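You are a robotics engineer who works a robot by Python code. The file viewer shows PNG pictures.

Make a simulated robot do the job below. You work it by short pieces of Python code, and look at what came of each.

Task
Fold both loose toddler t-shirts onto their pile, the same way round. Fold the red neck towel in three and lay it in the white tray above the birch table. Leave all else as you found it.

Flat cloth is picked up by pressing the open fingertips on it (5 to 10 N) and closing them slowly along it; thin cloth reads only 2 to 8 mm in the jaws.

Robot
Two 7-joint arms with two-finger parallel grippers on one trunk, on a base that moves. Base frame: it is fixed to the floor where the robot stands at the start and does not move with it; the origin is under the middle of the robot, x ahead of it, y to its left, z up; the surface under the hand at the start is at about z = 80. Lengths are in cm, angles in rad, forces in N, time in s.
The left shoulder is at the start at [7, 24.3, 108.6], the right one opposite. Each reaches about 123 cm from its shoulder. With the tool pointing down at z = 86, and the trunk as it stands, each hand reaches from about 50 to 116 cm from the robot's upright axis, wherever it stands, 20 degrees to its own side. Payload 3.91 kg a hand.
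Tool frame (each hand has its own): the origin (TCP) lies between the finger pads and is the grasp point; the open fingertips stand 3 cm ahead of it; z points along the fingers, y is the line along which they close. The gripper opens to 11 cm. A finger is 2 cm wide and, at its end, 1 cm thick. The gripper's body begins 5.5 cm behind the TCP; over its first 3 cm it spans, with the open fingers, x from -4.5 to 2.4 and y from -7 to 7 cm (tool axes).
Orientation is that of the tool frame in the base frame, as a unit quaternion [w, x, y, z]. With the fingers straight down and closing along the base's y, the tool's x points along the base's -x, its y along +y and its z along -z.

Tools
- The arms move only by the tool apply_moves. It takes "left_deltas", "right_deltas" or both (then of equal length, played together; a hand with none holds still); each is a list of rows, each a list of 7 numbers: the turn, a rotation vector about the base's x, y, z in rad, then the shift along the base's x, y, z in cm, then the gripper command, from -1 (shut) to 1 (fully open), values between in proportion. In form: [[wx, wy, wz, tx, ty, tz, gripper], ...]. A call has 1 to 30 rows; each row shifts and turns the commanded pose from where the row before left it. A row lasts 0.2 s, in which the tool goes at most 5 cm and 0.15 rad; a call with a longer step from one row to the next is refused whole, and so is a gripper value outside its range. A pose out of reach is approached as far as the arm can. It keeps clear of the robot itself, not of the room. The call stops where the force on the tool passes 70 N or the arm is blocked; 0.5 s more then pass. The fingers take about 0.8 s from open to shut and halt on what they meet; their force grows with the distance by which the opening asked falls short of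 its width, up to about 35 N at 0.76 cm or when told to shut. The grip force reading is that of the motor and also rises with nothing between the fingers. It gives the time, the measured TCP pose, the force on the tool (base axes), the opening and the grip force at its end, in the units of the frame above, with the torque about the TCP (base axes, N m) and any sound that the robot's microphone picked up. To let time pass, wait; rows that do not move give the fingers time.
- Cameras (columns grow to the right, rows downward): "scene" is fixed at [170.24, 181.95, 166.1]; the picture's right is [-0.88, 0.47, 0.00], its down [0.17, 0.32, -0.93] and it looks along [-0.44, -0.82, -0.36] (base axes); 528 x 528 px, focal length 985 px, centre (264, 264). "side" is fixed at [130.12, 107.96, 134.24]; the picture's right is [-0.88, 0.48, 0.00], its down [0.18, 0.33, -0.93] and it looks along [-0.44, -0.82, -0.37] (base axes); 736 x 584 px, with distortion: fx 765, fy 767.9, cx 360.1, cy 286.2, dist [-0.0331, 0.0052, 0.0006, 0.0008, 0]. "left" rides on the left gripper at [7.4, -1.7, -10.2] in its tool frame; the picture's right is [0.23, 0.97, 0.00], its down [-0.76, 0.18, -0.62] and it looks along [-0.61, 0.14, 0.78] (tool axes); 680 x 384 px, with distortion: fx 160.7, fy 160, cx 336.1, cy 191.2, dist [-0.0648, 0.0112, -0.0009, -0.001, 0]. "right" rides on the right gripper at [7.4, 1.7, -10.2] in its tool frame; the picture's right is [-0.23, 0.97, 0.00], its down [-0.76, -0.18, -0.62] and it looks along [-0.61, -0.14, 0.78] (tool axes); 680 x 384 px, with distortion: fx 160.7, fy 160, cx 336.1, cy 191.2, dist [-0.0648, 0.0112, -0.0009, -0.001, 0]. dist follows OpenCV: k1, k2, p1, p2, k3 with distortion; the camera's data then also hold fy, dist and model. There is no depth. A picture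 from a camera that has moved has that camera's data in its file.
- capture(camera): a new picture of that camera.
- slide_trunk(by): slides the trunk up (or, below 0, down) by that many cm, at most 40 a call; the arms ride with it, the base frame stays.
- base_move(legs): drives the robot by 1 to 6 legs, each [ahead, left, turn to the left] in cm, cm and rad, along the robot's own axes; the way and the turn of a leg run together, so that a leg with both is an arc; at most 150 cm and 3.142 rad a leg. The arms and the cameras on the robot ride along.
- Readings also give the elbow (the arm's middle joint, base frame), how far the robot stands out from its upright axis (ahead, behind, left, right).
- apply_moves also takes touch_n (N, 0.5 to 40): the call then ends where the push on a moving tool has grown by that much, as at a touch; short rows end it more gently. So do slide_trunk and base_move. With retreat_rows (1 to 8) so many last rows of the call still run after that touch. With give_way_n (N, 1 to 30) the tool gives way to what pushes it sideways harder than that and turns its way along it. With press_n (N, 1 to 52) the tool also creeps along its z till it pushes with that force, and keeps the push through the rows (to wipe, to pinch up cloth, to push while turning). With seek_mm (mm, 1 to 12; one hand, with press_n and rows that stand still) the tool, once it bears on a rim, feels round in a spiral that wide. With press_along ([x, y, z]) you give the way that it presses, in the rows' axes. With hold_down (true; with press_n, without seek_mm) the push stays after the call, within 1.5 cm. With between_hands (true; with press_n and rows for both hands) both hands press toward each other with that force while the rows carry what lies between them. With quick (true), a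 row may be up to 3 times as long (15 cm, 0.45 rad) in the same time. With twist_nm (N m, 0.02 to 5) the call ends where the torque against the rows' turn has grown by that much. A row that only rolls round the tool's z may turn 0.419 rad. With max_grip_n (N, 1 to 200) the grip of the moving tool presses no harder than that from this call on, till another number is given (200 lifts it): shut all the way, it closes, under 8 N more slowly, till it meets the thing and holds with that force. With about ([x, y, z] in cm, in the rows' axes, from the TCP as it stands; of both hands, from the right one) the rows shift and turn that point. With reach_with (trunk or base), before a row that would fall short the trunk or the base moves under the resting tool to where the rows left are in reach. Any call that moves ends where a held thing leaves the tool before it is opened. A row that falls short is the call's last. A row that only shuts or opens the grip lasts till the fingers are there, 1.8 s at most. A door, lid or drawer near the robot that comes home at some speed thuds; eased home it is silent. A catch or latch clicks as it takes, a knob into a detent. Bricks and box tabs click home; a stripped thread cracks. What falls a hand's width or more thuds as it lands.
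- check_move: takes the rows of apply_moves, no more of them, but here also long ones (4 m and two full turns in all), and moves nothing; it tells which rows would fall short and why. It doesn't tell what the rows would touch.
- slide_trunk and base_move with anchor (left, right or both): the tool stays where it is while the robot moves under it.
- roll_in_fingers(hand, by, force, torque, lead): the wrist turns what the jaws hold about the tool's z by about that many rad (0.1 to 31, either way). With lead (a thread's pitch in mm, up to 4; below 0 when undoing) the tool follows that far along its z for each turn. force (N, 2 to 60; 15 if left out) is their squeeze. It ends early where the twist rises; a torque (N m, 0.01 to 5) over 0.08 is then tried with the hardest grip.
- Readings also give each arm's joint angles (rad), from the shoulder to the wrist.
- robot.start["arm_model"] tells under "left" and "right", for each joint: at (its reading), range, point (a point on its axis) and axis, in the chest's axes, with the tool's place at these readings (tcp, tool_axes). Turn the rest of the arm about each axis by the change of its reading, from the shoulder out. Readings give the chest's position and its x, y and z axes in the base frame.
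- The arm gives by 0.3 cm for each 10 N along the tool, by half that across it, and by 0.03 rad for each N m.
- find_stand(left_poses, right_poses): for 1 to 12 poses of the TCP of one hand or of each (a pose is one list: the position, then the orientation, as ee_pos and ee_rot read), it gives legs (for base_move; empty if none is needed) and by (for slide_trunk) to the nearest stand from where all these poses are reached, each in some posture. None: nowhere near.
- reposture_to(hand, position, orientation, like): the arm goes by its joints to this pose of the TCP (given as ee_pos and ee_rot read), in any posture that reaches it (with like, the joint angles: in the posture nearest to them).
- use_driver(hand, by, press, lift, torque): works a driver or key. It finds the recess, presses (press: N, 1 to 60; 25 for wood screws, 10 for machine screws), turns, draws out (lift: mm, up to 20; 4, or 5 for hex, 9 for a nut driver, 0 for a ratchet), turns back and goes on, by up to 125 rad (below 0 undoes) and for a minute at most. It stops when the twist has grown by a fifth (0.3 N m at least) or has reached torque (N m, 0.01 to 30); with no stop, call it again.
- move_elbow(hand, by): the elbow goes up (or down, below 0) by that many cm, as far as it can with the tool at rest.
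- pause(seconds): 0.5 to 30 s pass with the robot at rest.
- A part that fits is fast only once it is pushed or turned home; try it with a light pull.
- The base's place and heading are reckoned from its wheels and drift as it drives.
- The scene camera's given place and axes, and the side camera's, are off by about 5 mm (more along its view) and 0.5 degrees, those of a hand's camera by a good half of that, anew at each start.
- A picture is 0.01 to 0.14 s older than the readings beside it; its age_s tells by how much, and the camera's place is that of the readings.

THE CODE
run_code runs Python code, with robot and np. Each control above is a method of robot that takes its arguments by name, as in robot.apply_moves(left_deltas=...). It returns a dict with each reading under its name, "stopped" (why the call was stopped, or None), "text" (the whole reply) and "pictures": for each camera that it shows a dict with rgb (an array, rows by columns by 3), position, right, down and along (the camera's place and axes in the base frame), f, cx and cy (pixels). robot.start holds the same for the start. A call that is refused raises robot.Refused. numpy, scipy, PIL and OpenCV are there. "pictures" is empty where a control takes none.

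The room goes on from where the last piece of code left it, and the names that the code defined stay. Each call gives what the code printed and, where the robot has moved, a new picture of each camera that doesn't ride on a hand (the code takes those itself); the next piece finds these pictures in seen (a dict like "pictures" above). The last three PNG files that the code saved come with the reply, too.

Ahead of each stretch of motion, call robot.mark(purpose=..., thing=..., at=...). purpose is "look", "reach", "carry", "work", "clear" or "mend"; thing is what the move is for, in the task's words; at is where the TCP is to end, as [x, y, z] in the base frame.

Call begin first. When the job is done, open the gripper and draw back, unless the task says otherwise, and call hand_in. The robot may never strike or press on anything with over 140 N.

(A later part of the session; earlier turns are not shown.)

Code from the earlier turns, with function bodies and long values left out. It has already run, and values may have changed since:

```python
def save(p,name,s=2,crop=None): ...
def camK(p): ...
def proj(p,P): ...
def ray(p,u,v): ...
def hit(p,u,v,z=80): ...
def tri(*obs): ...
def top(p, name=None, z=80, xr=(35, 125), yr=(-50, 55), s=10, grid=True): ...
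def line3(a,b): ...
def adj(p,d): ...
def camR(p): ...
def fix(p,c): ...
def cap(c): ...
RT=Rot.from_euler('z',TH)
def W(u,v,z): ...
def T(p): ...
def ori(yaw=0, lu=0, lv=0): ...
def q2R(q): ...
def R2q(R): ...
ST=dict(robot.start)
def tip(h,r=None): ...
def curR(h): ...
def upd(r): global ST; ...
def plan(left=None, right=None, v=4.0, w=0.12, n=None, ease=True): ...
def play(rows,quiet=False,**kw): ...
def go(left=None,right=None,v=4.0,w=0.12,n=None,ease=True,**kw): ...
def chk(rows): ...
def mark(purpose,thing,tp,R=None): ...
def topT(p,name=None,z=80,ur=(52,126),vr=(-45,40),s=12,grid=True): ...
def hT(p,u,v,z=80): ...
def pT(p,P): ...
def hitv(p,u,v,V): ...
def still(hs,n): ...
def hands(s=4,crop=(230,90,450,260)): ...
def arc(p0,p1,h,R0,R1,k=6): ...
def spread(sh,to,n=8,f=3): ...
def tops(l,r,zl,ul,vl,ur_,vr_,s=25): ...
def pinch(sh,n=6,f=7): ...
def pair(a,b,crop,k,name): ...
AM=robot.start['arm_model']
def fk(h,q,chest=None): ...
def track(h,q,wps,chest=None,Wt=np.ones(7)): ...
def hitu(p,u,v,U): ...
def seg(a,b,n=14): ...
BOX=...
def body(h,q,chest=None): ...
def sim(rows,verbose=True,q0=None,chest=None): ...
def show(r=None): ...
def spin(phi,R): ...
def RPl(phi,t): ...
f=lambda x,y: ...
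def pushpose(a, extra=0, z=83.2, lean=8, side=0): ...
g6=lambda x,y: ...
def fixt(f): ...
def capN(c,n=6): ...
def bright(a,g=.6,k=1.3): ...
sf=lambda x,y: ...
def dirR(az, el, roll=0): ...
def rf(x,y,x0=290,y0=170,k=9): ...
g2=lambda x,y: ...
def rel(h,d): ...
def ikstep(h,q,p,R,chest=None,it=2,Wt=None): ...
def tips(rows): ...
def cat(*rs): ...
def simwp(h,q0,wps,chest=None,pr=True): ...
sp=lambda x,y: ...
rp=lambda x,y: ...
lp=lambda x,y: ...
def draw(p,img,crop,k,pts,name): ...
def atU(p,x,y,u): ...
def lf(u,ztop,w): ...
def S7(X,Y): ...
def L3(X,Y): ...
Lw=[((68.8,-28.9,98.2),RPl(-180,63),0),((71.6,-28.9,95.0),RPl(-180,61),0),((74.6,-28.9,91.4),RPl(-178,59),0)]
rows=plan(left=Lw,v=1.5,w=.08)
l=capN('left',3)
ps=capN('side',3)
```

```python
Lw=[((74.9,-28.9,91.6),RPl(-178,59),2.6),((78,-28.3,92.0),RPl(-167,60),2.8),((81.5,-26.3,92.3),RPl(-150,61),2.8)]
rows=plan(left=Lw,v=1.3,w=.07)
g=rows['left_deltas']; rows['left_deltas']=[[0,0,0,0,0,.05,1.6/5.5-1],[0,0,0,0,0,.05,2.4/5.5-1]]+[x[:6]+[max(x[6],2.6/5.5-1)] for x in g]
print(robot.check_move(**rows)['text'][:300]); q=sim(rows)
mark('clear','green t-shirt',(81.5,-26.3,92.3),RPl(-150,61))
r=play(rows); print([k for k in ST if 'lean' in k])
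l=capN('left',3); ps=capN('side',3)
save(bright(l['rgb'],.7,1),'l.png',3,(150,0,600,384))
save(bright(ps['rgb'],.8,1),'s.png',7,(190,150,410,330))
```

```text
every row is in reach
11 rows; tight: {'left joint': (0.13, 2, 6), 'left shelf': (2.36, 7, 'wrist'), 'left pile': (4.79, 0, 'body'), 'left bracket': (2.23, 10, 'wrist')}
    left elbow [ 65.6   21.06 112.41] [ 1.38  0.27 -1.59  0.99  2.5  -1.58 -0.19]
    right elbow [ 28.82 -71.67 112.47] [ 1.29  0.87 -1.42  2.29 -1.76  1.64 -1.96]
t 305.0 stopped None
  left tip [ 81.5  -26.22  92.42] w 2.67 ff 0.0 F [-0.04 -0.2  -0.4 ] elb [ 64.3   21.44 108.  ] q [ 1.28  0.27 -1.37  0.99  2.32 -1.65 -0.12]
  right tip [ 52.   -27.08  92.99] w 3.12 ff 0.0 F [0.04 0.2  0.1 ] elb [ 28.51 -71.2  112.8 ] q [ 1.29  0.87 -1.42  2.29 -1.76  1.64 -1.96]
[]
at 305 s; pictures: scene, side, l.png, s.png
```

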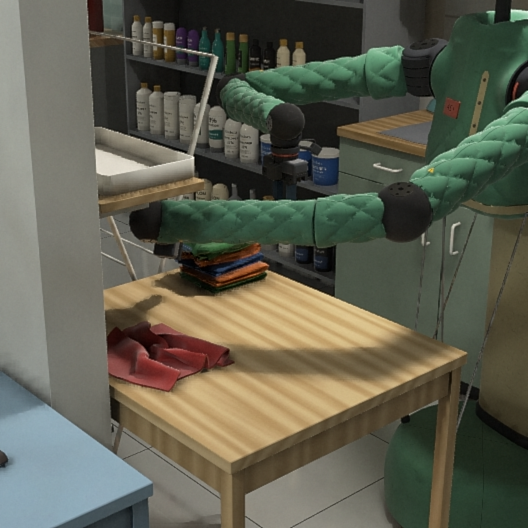

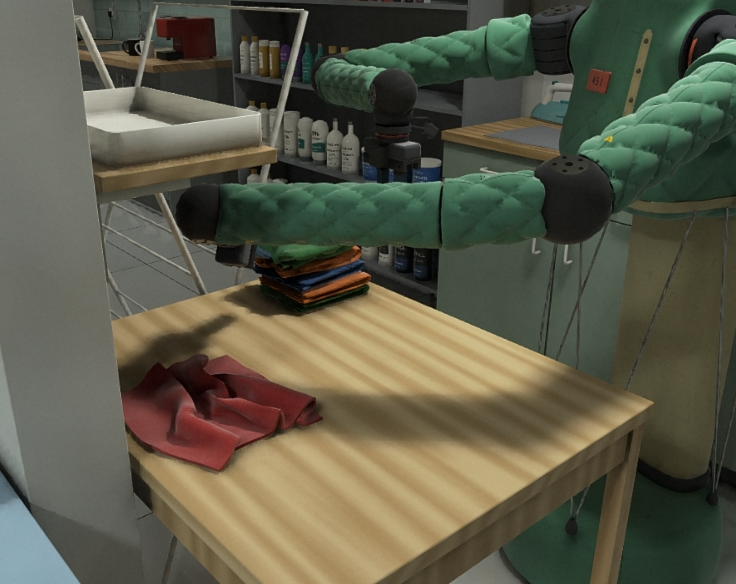

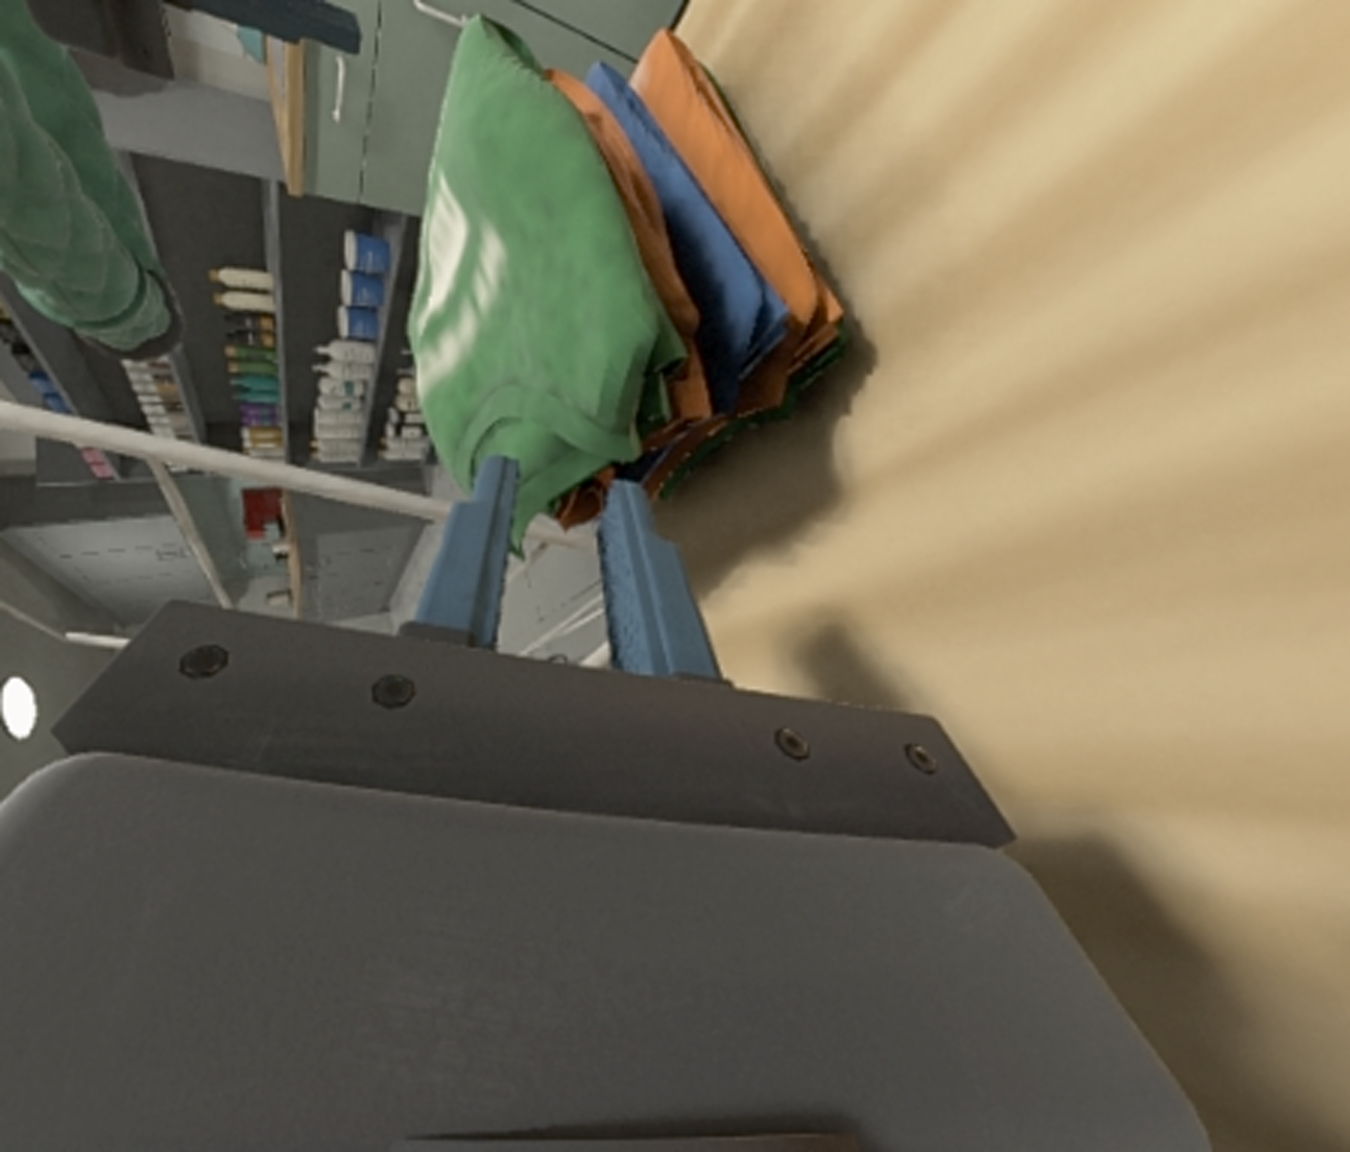

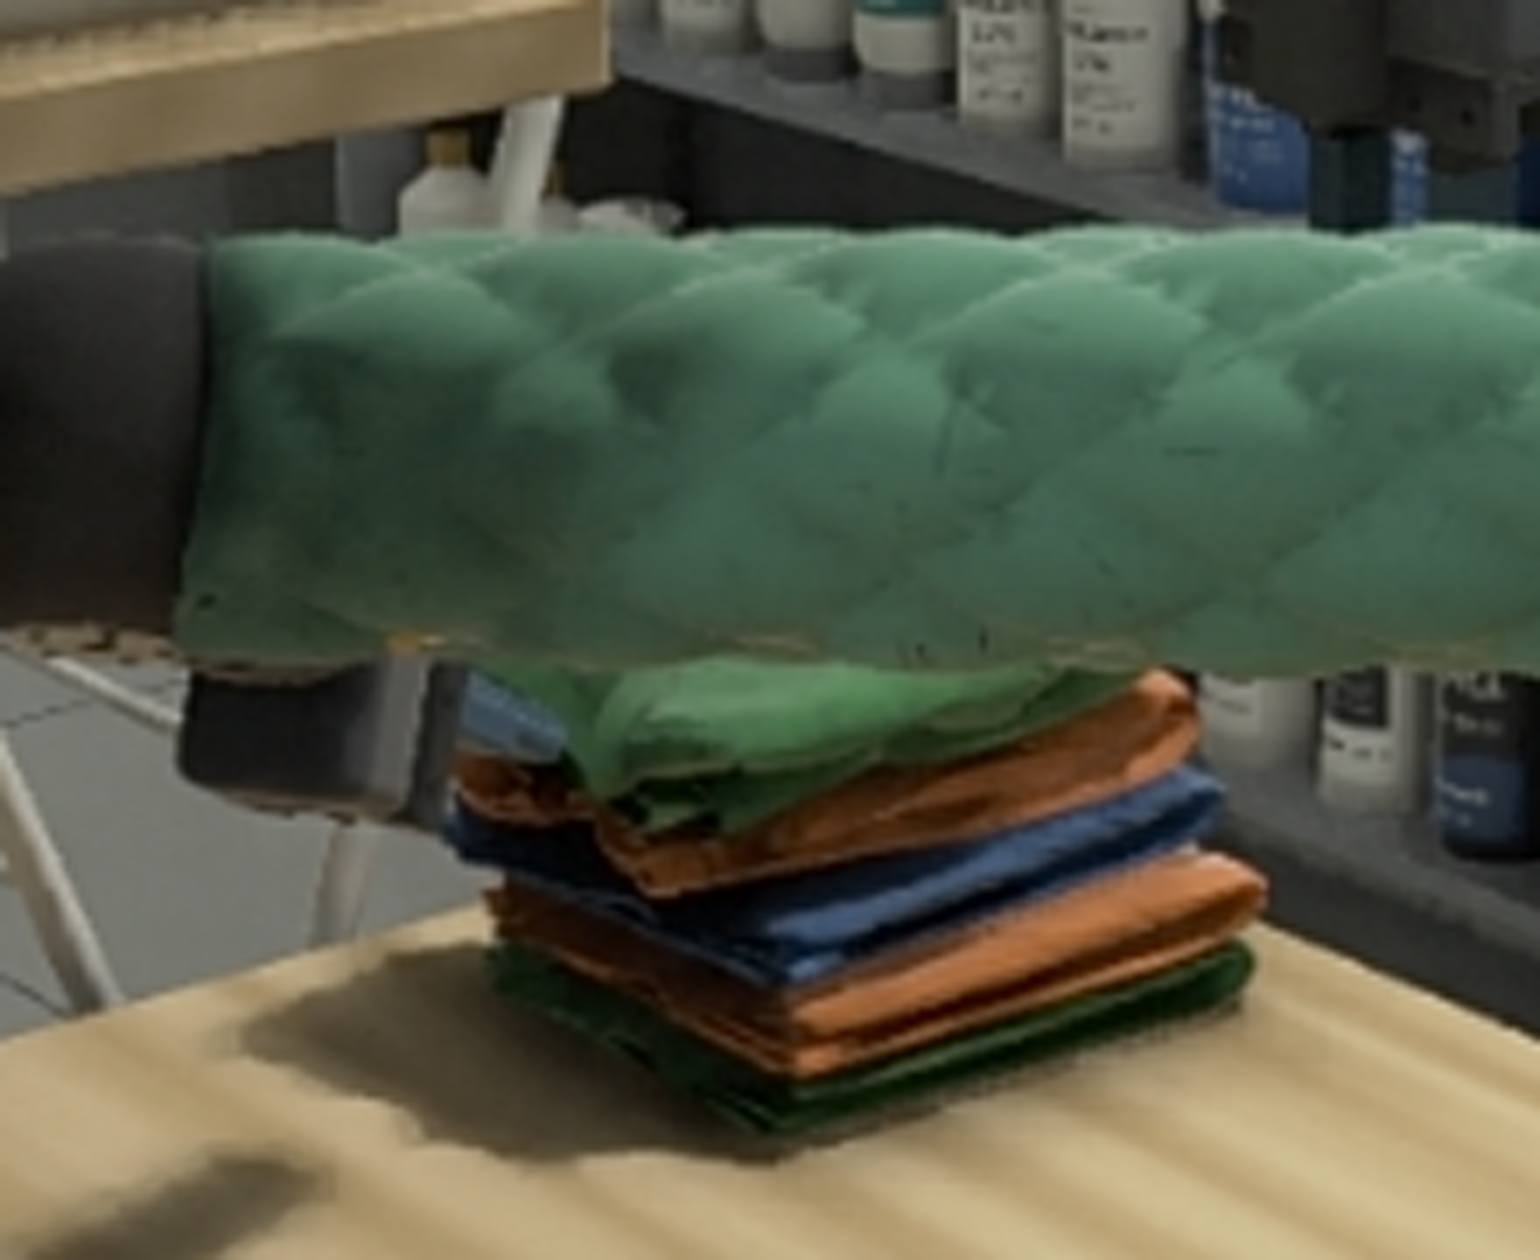

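```python
ps=capN('side',8); pc=capN('scene',8)
save(bright(ps['rgb'],.7,1.1),'s.png',8,(110,335,340,485))
save(bright(pc['rgb'],.7,1.1),'c.png',12,(95,305,245,400))
q=dict(ps);q['rgb']=bright(ps['rgb'],.7,1.1)
topT(q,'t.png',80.5,(85,125),(-30,20),24)
BOX['pile']=((62.5,-36.5,80),(80.5,-21,93))
```

```text
at 305 s; pictures: s.png, c.png, t.png
```

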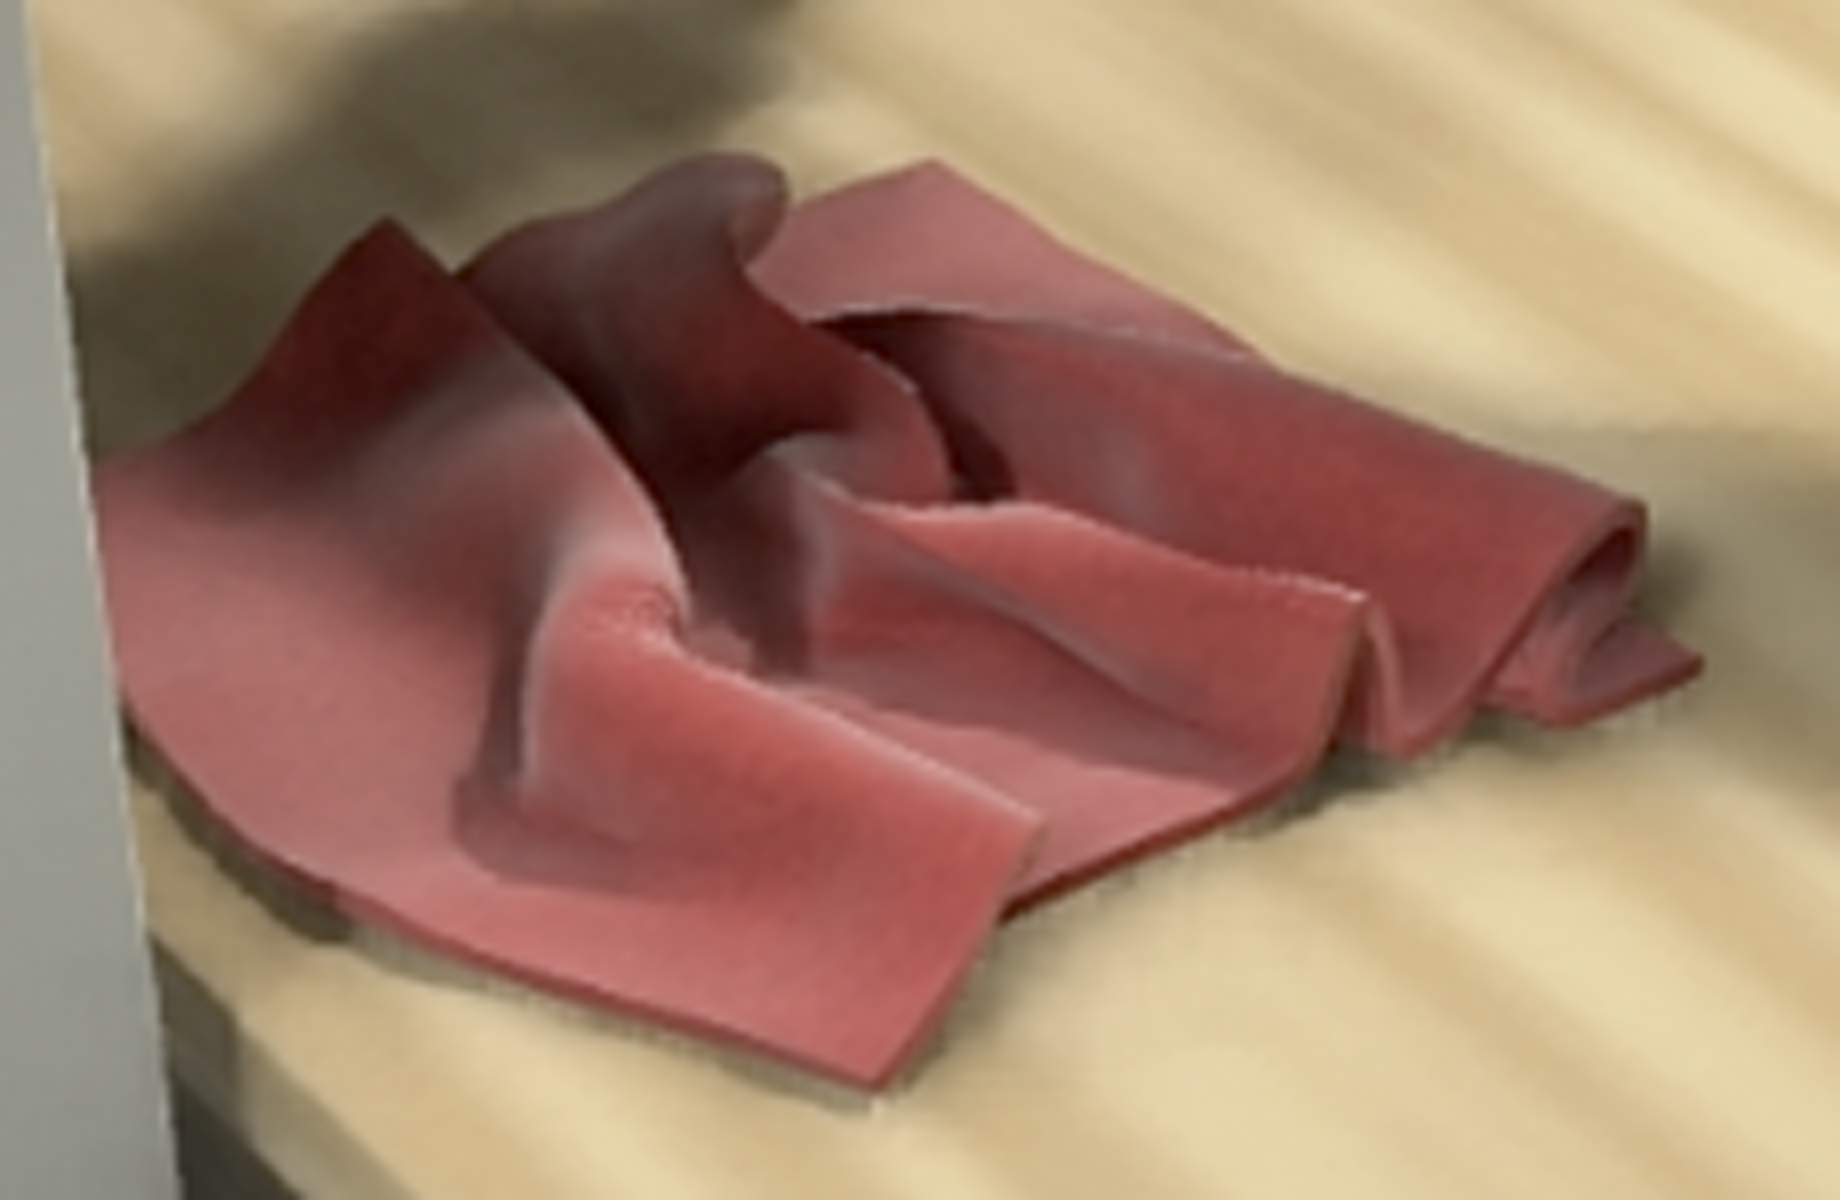

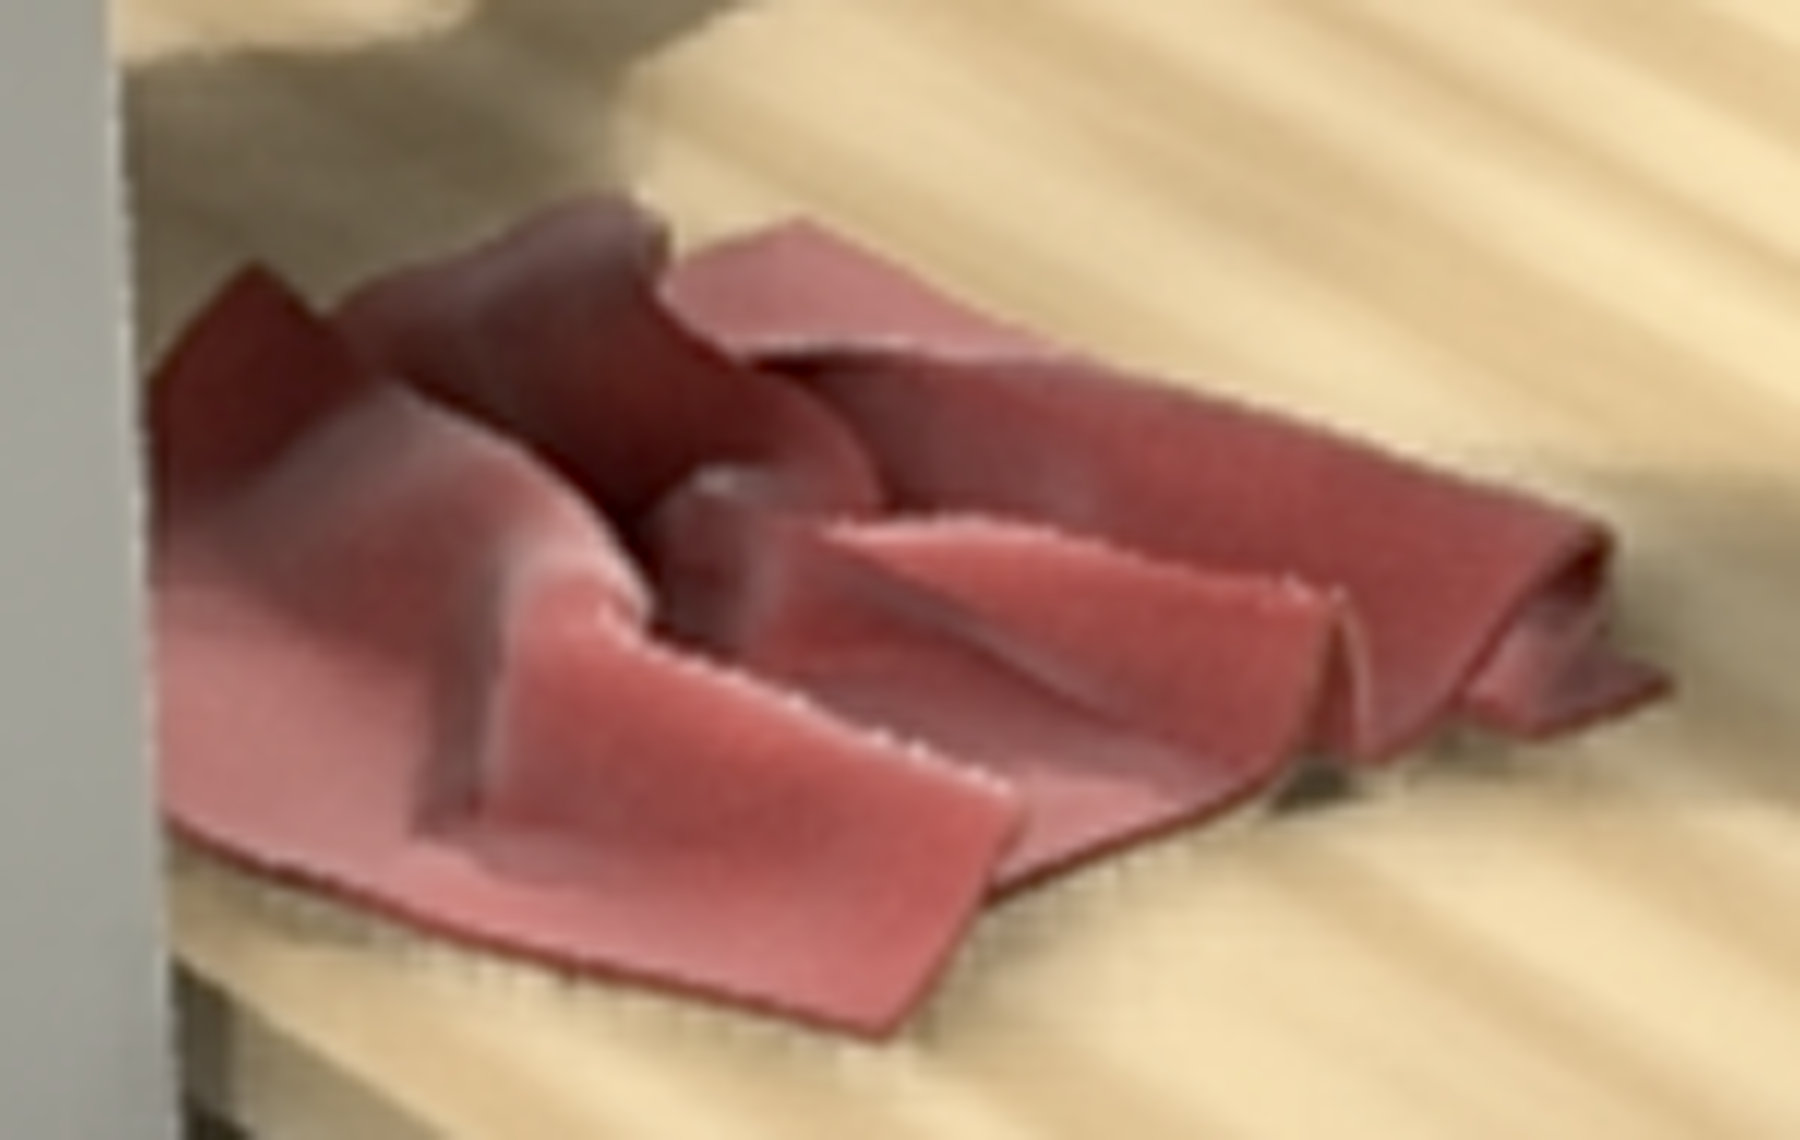

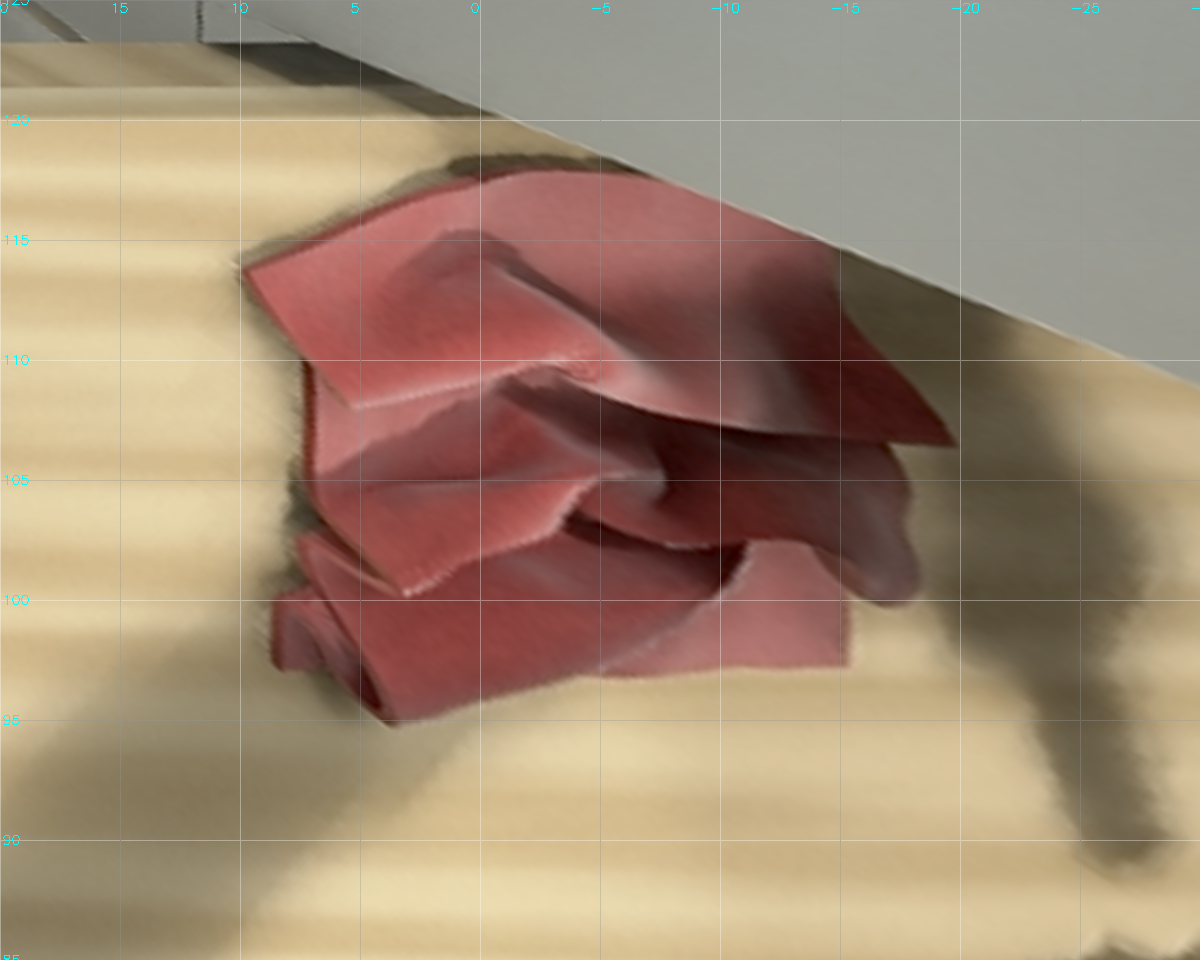

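```python
def chestat(du,dv,dz): return (np.array(ST['chest position'])+RT.apply([du,dv,dz]),np.array(ST['chest axes']).T)
def armd(q,chest=None):
    A=body('left',q['left'],chest);B=body('right',q['right'],chest)
    d=np.linalg.norm(A[0][:,None]-B[0],axis=2)-A[1][:,None]-B[1];j=np.unravel_index(d.argmin(),d.shape);return round(d.min(),1),A[2][j[0]],B[2][j[1]]
def simseq(q,chest,steps):
    q=dict(q)
    for nm,L,R_ in steps:
        print('--',nm)
        if L: q['left']=simwp('left',q['left'],L,chest)
        if R_: q['right']=simwp('right',q['right'],R_,chest)
        print('   arms',armd(q,chest))
    return q
q0={h:np.array(ST[h+'_joint angles']) for h in('left','right')}
q1=simseq(q0,None,[('out',[((83,-21,92.3),RPl(-125,57)),((84,-16,91),RPl(-90,35)),((86,-13,89),ori(0,-10))],None)])
print([np.round(AM[h]['range'],2).tolist() for h in AM if h in('left','right')])
```

```text
-- out
left [ 83.  -21.   92.3] q [ 1.24  0.5  -1.36  1.29  2.25 -1.24  0.18] elb [ 63.  34. 107.] {'shelf': (2.26, 'wrist'), 'bracket': (2.39, 'wrist')}
left [ 84. -16.  91.] q [ 1.46  0.65 -1.66  1.62  1.75 -0.85  1.08] elb [ 63.  41. 117.] {'shelf': (2.74, 'wrist')}
left [ 86. -13.  89.] q [ 1.66  0.47 -1.92  1.57  1.47 -1.22  1.35] elb [ 66.  32. 126.] {'pile': (4.82, 'body')}
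   arms (np.float64(20.0), 'cam', 'body')
[[[-1.15, 2.97], [-0.4, 2.57], [-2.57, 2.57], [0.03, 2.51], [-2.86, 2.86], [-2.01, 2.01], [-3.0, 3.0]], [[-1.15, 2.97], [-0.4, 2.57], [-2.57, 2.57], [0.03, 2.51], [-2.86, 2.86], [-2.01, 2.01], [-3.0, 3.0]]]
at 305 s; pictures: none, as the robot has not moved
```

```python
def towelseq(du,dv,dz):
    ch=chestat(du,dv,dz)
    st=[('hover',[((96,6,84),ori(0,-10)),((98.2,6,80.3),ori(0,-10))],[((70,-10,92),ori(0,-5)),((96,-13,85),ori(0,-10)),((98.2,-13,80.3),ori(0,-10))]),
     ('lift',[((88,12,92),ori(0,-10)),((76,21,110),ori(0)),((66,24.5,121),ori(0))],[((88,-7,92),ori(0,-10)),((76,2,110),ori(0)),((66,5.5,121),ori(0))]),
     ('lay',[((80,24.5,104),ori(0)),((102,24.5,82),ori(0,10))],[((80,5.5,104),ori(0)),((102,5.5,82),ori(0,0))]),
     ('fold1',[((91,24.5,91),ori(0)),((80,24.5,81),ori(0,-20))],[((91,5.5,91),ori(0)),((80,5.5,81),ori(0,-20))]),
     ('pinch2',[((68,24.5,80.3),ori(90))],[((68,5.5,80.3),ori(90))]),
     ('fold2',[((79,24.5,91),ori(90,20)),((90,24.5,82),ori(90,45))],[((79,5.5,91),ori(90,20)),((90,5.5,82),ori(90,45))]),
     ('ends',[((85,24.5,81),ori(0))],[((85,5.5,81),ori(0))]),
     ('carry',[((86,18,110),ori(0,-10)),((92,5,124),ori(0,-25)),((107,-7.5,123),ori(0,-30,10)),((107,-7.5,116),ori(0,-30,10))],[((86,-1,110),ori(0,-10)),((92,-14,124),ori(0,-25)),((107,-26.5,123),ori(0,-30,10)),((107,-26.5,116),ori(0,-30,10))])]
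    return simseq(q1,ch,st)
_=towelseq(0,20,0)
```

```text
-- hover
left [96.  6. 84.] q [ 1.56  0.36 -1.9   1.24  1.51 -1.17  1.14] elb [ 66.  46. 121.] {'shelf': (3.94, 'wrist')}
left [98.2  6.  80.3] q [ 1.52  0.33 -1.91  1.13  1.51 -1.14  1.08] elb [ 66.  44. 118.] {'shelf': (4.85, 'wrist')}
right [ 70. -10.  92.] q [ 1.32  0.74 -1.42  1.89 -1.82  1.56 -2.23] elb [ 35. -47. 112.] {}
right [ 96. -13.  85.] q [ 1.32  0.4  -1.43  1.12 -1.88  1.36 -2.63] elb [ 47. -34. 110.] {'shelf': (1.48, 'wrist'), 'pile': (4.46, 'body')}
right [ 98.2 -13.   80.3] q [ 1.29  0.33 -1.44  0.99 -1.89  1.3  -2.7 ] elb [ 48. -30. 108.] {'shelf': (2.89, 'wrist')}
   arms (np.float64(4.6), 'body', 'body')
-- lift
left [88. 12. 92.] q [ 1.69  0.55 -1.91  1.59  1.5  -1.24  1.28] elb [ 64.  56. 127.] {}
left [ 76.  21. 110.] q [ 1.9   0.78 -1.81  1.88  1.79 -1.49  1.28] elb [ 58.  68. 135.] {}
left [ 66.   24.5 121. ] q [ 2.06  0.88 -1.73  2.06  1.94 -1.61  1.39] elb [ 53.  73. 140.] {}
right [88. -7. 92.] q [ 1.36  0.48 -1.42  1.45 -1.88  1.48 -2.41] elb [ 45. -38. 113.] {'shelf': (2.83, 'wrist')}
right [ 76.   2. 110.] q [ 1.52  0.46 -1.32  1.68 -1.6   1.8  -2.15] elb [ 46. -37. 121.] {'joint': (0.2, 6)}
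right [ 66.    5.5 121. ] q [ 1.65  0.47 -1.27  1.86 -1.4   1.88 -1.94] elb [ 46. -37. 127.] {'joint': (0.13, 6)}
   arms (np.float64(4.6), 'body', 'body')
-- lay
left [ 80.   24.5 104. ] q [ 1.83  0.81 -1.85  1.82  1.72 -1.44  1.19] elb [ 58.  69. 132.] {}
left [102.   24.5  82. ] q [ 1.5   0.45 -1.86  0.9   1.83 -1.41  0.63] elb [ 66.  51. 118.] {}
right [ 80.    5.5 104. ] q [ 1.5   0.38 -1.4   1.57 -1.64  1.71 -2.18] elb [ 49. -33. 119.] {'joint': (0.14, 6)}
right [102.    5.5  82. ] q [ 1.36 -0.08 -1.49  0.51 -1.76  1.44 -2.76] elb [ 55.  -9. 111.] {'joint': (0.24, 7), 'shelf': (-0.38, 'wrist'), 'bracket': (1.06, 'wrist')}
   arms (np.float64(4.7), 'body', 'body')
-- fold1
left [91.  24.5 91. ] q [ 1.67  0.69 -1.91  1.5   1.67 -1.3   1.01] elb [ 62.  63. 126.] {}
left [80.  24.5 81. ] q [ 1.62  0.79 -2.05  1.92  1.06 -1.1   1.54] elb [ 60.  68. 123.] {}
right [91.   5.5 91. ] q [ 1.41  0.22 -1.48  1.19 -1.75  1.57 -2.4 ] elb [ 52. -25. 114.] {'shelf': (0.09, 'wrist'), 'bracket': (1.33, 'wrist')}
right [80.   5.5 81. ] q [ 1.28  0.45 -1.58  1.69 -2.17  1.3  -2.04] elb [ 45. -36. 108.] {'shelf': (4.04, 'wrist')}
   arms (np.float64(4.6), 'body', 'body')
-- pinch2
left [68.  24.5 80.3] q [ 1.38  0.87 -1.74  2.02  1.31 -1.34  2.98] elb [ 57.  72. 115.] {'joint': (0.02, 7)}
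right [68.   5.5 80.3] q [ 1.74  0.35 -2.18  1.81 -1.54  1.01 -3.  ] elb [ 49. -32. 129.] {'joint': (0.0, 7)}
   arms (np.float64(4.1), 'cam', 'body')
-- fold2
left [79.  24.5 91. ] q [ 1.48  0.76 -1.64  1.63  1.8  -1.6   2.64] elb [ 60.  67. 119.] {'joint': (0.08, 7)}
left [90.  24.5 82. ] q [ 1.41  0.43 -1.83  0.84  2.14 -1.88  2.2 ] elb [ 65.  49. 114.] {'joint': (0.13, 6), 'table': (3.28, 'body')}
right [79.   5.5 91. ] q [ 1.31  0.28 -1.36  1.34 -1.59  1.88 -3.  ] elb [ 49. -28. 109.] {'joint': (0.0, 7)}
right [90.   5.5 82. ] q [ 1.34  0.   -1.55  0.63 -1.35  2.01 -3.  ] elb [ 54. -14. 110.] {'joint': (0.0, 7), 'err': (-8.76, ''), 'shelf': (2.19, 'wrist'), 'bracket': (3.5, 'wrist')}
   arms (np.float64(7.4), 'cam', 'body')
-- ends
left [85.  24.5 81. ] q [ 1.49  0.74 -1.83  1.62  1.5  -1.26  1.12] elb [ 61.  66. 118.] {'joint': (0.14, 6), 'table': (3.45, 'body')}
right [85.   5.5 81. ] q [ 1.5   0.28 -1.84  1.34 -1.58  1.28 -2.29] elb [ 51. -28. 118.] {'joint': (0.04, 7), 'shelf': (4.33, 'wrist'), 'bracket': (3.99, 'wrist')}
   arms (np.float64(4.6), 'body', 'body')
-- carry
left [ 86.  18. 110.] q [ 1.79  0.7  -1.71  1.7   1.58 -1.49  1.22] elb [ 61.  63. 132.] {}
left [ 92.   5. 124.] q [ 1.91  0.45 -1.67  1.47  1.46 -1.5   1.24] elb [ 63.  51. 139.] {}
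left [107.   -7.5 123. ] q [ 1.8   0.15 -1.63  0.89  1.43 -1.25  0.99] elb [ 65.  35. 135.] {}
left [107.   -7.5 116. ] q [ 1.74  0.17 -1.66  0.94  1.39 -1.19  1.05] elb [ 66.  36. 132.] {'shelf': (2.4, 'body')}
right [ 86.  -1. 110.] q [ 1.79  0.44 -1.71  1.51 -1.5   1.42 -2.3 ] elb [ 46. -35. 133.] {}
right [ 92. -14. 124.] q [ 1.89  0.56 -1.66  1.41 -1.58  1.34 -2.49] elb [ 41. -40. 137.] {}
right [107.  -26.5 123. ] q [ 1.83  0.37 -1.71  0.86 -1.68  1.24 -2.84] elb [ 47. -32. 135.] {'joint': (0.16, 7)}
right [107.  -26.5 116. ] q [ 1.77  0.4  -1.73  0.92 -1.71  1.17 -2.79] elb [ 47. -34. 132.] {'joint': (0.18, 7), 'shelf': (2.4, 'body')}
   arms (np.float64(4.4), 'body', 'body')
at 305 s; pictures: none, as the robot has not moved
```

```python
def towelseq(du,dv,dz,vl=25.5,vr=6.5):
    ch=chestat(du,dv,dz)
    st=[('hover',[((96,6,83),ori(0,-15)),((99,6,80.3),ori(0,-12))],[((80,-10,87),ori(0,-10)),((95,-13,83),ori(0,-15)),((99,-13,80.3),ori(0,-12))]),
     ('lift',[((88,12,90),ori(0,-15)),((76,21,110),ori(0,-5)),((66,vl,121),ori(0,0))],[((88,-7,90),ori(0,-15)),((76,2,110),ori(0,-5)),((66,vr,121),ori(0,0))]),
     ('lay',[((78,vl,104),ori(0)),((99,vl,82),ori(0,0))],[((78,vr,104),ori(0)),((99,vr,82),ori(0,0))]),
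     ('fold1',[((88,vl,91),ori(0,-10)),((77,vl,81),ori(0,-20))],[((88,vr,91),ori(0,-10)),((77,vr,81),ori(0,-20))]),
     ('pinch2',[((65,vl,80.3),ori(-90))],[((65,vr,80.3),ori(-90))]),
     ('fold2',[((76,vl,91),ori(-90,20)),((87,vl,82),ori(-90,45))],[((76,vr,91),ori(-90,20)),((87,vr,82),ori(-90,45))]),
     ('ends',[((82,vl,81),ori(0))],[((82,vr,81),ori(0))]),
     ('carry',[((84,18,110),ori(0,-10)),((92,5,124),ori(0,-25)),((107,-7.5,123),ori(0,-30,10)),((107,-7.5,116),ori(0,-30,10))],[((84,-1,110),ori(0,-10)),((92,-14,124),ori(0,-25)),((107,-26.5,123),ori(0,-30,10)),((107,-26.5,116),ori(0,-30,10))])]
    return simseq(q1,ch,st)
_=towelseq(6,24,0)
```

```text
-- hover
left [96.  6. 83.] q [ 1.58  0.35 -1.94  1.41  1.37 -1.14  1.37] elb [ 72.  49. 122.] {}
left [99.   6.  80.3] q [ 1.53  0.31 -1.93  1.27  1.44 -1.13  1.25] elb [ 72.  47. 119.] {}
right [ 80. -10.  87.] q [ 1.27  0.76 -1.43  1.81 -1.93  1.43 -2.31] elb [ 39. -44. 110.] {'pile': (4.69, 'body')}
right [ 95. -13.  83.] q [ 1.27  0.59 -1.43  1.4  -1.97  1.28 -2.53] elb [ 46. -38. 109.] {'pile': (3.39, 'body')}
right [ 99.  -13.   80.3] q [ 1.27  0.49 -1.44  1.21 -1.93  1.28 -2.62] elb [ 49. -34. 108.] {'shelf': (4.67, 'wrist')}
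   arms (np.float64(4.6), 'body', 'body')
-- lift
left [88. 12. 90.] q [ 1.69  0.51 -1.95  1.73  1.35 -1.21  1.5 ] elb [ 71.  58. 127.] {}
left [ 76.  21. 110.] q [ 1.93  0.74 -1.82  2.02  1.72 -1.45  1.47] elb [ 65.  70. 137.] {}
left [ 66.   25.5 121. ] q [ 2.08  0.84 -1.71  2.16  1.98 -1.58  1.52] elb [ 60.  75. 141.] {}
right [88. -7. 90.] q [ 1.31  0.64 -1.42  1.67 -1.97  1.4  -2.34] elb [ 45. -40. 111.] {'shelf': (3.92, 'wrist')}
right [ 76.   2. 110.] q [ 1.51  0.6  -1.31  1.89 -1.63  1.76 -2.09] elb [ 47. -39. 120.] {}
right [ 66.    6.5 121. ] q [ 1.65  0.57 -1.24  2.01 -1.35  1.88 -1.88] elb [ 48. -38. 127.] {'joint': (0.13, 6)}
   arms (np.float64(4.6), 'body', 'body')
-- lay
left [ 78.   25.5 104. ] q [ 1.86  0.81 -1.85  1.99  1.72 -1.42  1.36] elb [ 64.  73. 133.] {}
left [99.  25.5 82. ] q [ 1.56  0.6  -1.92  1.37  1.64 -1.22  0.98] elb [ 70.  63. 121.] {}
right [ 78.    6.5 104. ] q [ 1.48  0.51 -1.39  1.8  -1.62  1.73 -2.08] elb [ 51. -35. 118.] {'joint': (0.14, 6)}
right [99.   6.5 82. ] q [ 1.33  0.21 -1.5   1.07 -1.79  1.47 -2.5 ] elb [ 57. -20. 110.] {'shelf': (1.44, 'wrist'), 'bracket': (3.25, 'wrist')}
   arms (np.float64(4.6), 'body', 'body')
-- fold1
left [88.  25.5 91. ] q [ 1.72  0.75 -1.95  1.83  1.43 -1.22  1.33] elb [ 67.  70. 127.] {}
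left [77.  25.5 81. ] q [ 1.61  0.76 -2.06  2.09  0.98 -1.18  1.73] elb [ 66.  71. 123.] {}
right [88.   6.5 91. ] q [ 1.38  0.44 -1.49  1.61 -1.89  1.48 -2.19] elb [ 52. -32. 113.] {'shelf': (2.68, 'wrist'), 'bracket': (3.78, 'wrist')}
right [77.   6.5 81. ] q [ 1.24  0.58 -1.59  1.93 -2.22  1.35 -1.95] elb [ 46. -37. 107.] {}
   arms (np.float64(4.6), 'body', 'body')
-- pinch2
left [65.  25.5 80.3] q [ 1.78  0.69 -2.27  2.18  1.36 -1.01  0.15] elb [ 68.  68. 129.] {}
right [65.   6.5 80.3] q [ 0.98  0.6  -1.31  2.03 -2.04  1.71 -0.45] elb [ 40. -37.  97.] {}
   arms (np.float64(4.1), 'wrist', 'cam')
-- fold2
left [76.  25.5 91. ] q [ 1.83  0.7  -2.13  1.84  2.02 -1.27 -0.42] elb [ 67.  68. 132.] {}
left [87.  25.5 82. ] q [ 1.56  0.5  -2.08  1.2   2.34 -1.64 -0.82] elb [ 71.  57. 120.] {'table': (3.27, 'body')}
right [76.   6.5 91. ] q [ 1.26  0.44 -1.35  1.63 -1.56  1.88 -0.58] elb [ 51. -31. 108.] {'joint': (0.13, 6)}
right [87.   6.5 82. ] q [ 1.47  0.06 -2.    0.82 -0.97  1.88 -1.07] elb [ 60. -13. 116.] {'joint': (0.13, 6), 'shelf': (4.08, 'wrist'), 'table': (3.28, 'body')}
   arms (np.float64(4.2), 'wrist', 'cam')
-- ends
left [82.  25.5 81. ] q [ 1.97  0.47 -2.55  1.83  1.82 -0.75  1.28] elb [ 69.  58. 139.] {'joint': (0.02, 3), 'table': (3.45, 'body')}
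right [82.   6.5 81. ] q [ 1.58  0.41 -1.95  1.62 -1.59  1.2  -2.14] elb [ 54. -31. 121.] {'joint': (0.15, 6), 'table': (3.46, 'body')}
   arms (np.float64(4.6), 'body', 'body')
-- carry
left [ 84.  18. 110.] q [ 2.32  0.45 -2.39  1.86  1.98 -0.99  1.28] elb [ 60.  58. 155.] {'joint': (0.03, 3)}
left [ 92.   5. 124.] q [ 2.36  0.23 -2.31  1.57  1.96 -1.05  1.29] elb [ 59.  46. 159.] {'joint': (0.19, 3)}
left [107.   -7.5 123. ] q [ 2.1   0.05 -2.23  1.03  1.97 -0.96  1.1 ] elb [ 65.  35. 148.] {}
left [107.   -7.5 116. ] q [ 2.06  0.05 -2.27  1.09  1.93 -0.88  1.17] elb [ 66.  35. 146.] {'shelf': (2.4, 'body')}
right [ 84.  -1. 110.] q [ 1.88  0.58 -1.81  1.74 -1.47  1.36 -2.23] elb [ 46. -38. 136.] {}
right [ 92. -14. 124.] q [ 1.97  0.69 -1.75  1.57 -1.54  1.3  -2.47] elb [ 41. -41. 139.] {}
right [107.  -26.5 123. ] q [ 1.9   0.53 -1.8   1.09 -1.64  1.21 -2.77] elb [ 48. -35. 137.] {'joint': (0.23, 7)}
right [107.  -26.5 116. ] q [ 1.84  0.55 -1.82  1.14 -1.69  1.14 -2.72] elb [ 48. -36. 134.] {'shelf': (2.4, 'body')}
   arms (np.float64(4.4), 'body', 'body')
at 305 s; pictures: none, as the robot has not moved
```

```python
Lw=[((83.3,-22,92.3),RPl(-125,57),3),((84.5,-18.5,91.5),RPl(-95,34),3),((85.5,-17,89),ori(0,-12),3.2)]
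rows=plan(left=Lw,v=3,w=.13)
print(robot.check_move(**rows)['text'][:300]); q=sim(rows)
```

```text
every row is in reach
15 rows; tight: {'left shelf': (1.79, 2, 'wrist'), 'left pile': (4.69, 14, 'body'), 'left bracket': (2.3, 0, 'wrist')}
    left elbow [ 66.02  28.4  126.79] [ 1.68  0.41 -1.93  1.57  1.45 -1.22  1.42]
    right elbow [ 28.75 -71.63 112.51] [ 1.29  0.87 -1.42  2.29 -1.76  1.64 -1.96]
at 305 s; pictures: scene, side
```

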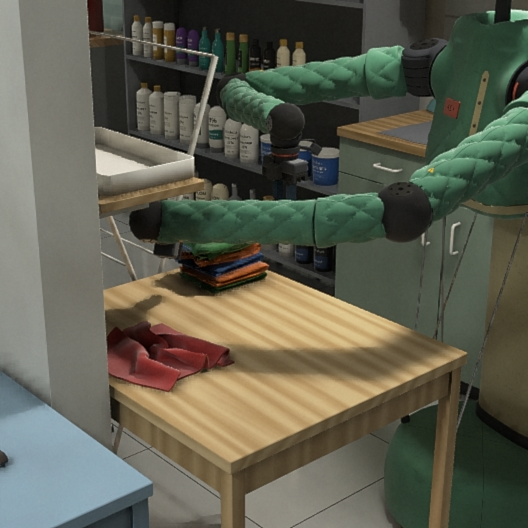

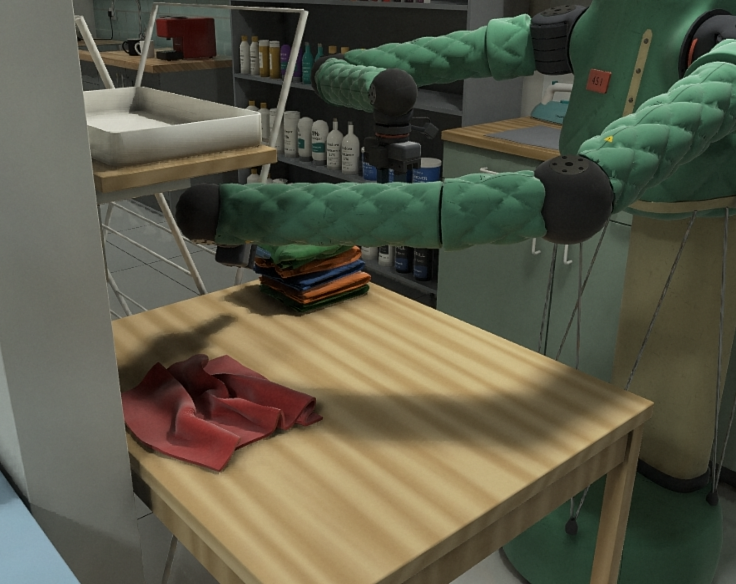

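```python
Lw=[((82.5,-22.5,92.0),RPl(-124,61),3),((83.3,-18,91),RPl(-92,40),3),((85,-16.5,88.5),ori(0,-12),3.2)]
rows=plan(left=Lw,v=3,w=.13)
print(robot.check_move(**rows)['text'][:300]); q=sim(rows)
mark('clear','green t-shirt',(85,-16.5,88.5),ori(0,-12))
r=play(rows); print([k for k in ST if 'lean' in k])
l=capN('left',4); ps=capN('side',4)
save(bright(l['rgb'],.7,1),'l.png',2.5)
save(bright(ps['rgb'],.8,1),'s.png',7,(190,150,410,330))
```

```text
every row is in reach
16 rows; tight: {'left shelf': (2.35, 0, 'wrist'), 'left pile': (4.13, 15, 'body'), 'left bracket': (2.53, 0, 'wrist')}
    left elbow [ 65.96  28.77 127.03] [ 1.68  0.41 -1.95  1.59  1.45 -1.2   1.43]
    right elbow [ 28.75 -71.63 112.51] [ 1.29  0.87 -1.42  2.29 -1.76  1.64 -1.96]
t 309.3 stopped None
  left tip [ 84.96 -16.62  88.46] w 3.27 ff 0.0 F [-0.27  0.16 -0.1 ] elb [ 65.68  29.02 127.3 ] q [ 1.69  0.41 -1.96  1.59  1.45 -1.19  1.44]
  right tip [ 51.99 -27.09  92.96] w 3.12 ff 0.1 F [0.02 0.1  0.4 ] elb [ 28.39 -71.27 112.8 ] q [ 1.29  0.87 -1.42  2.29 -1.76  1.64 -1.97]
[]
at 309 s; pictures: scene, side, l.png, s.png
```

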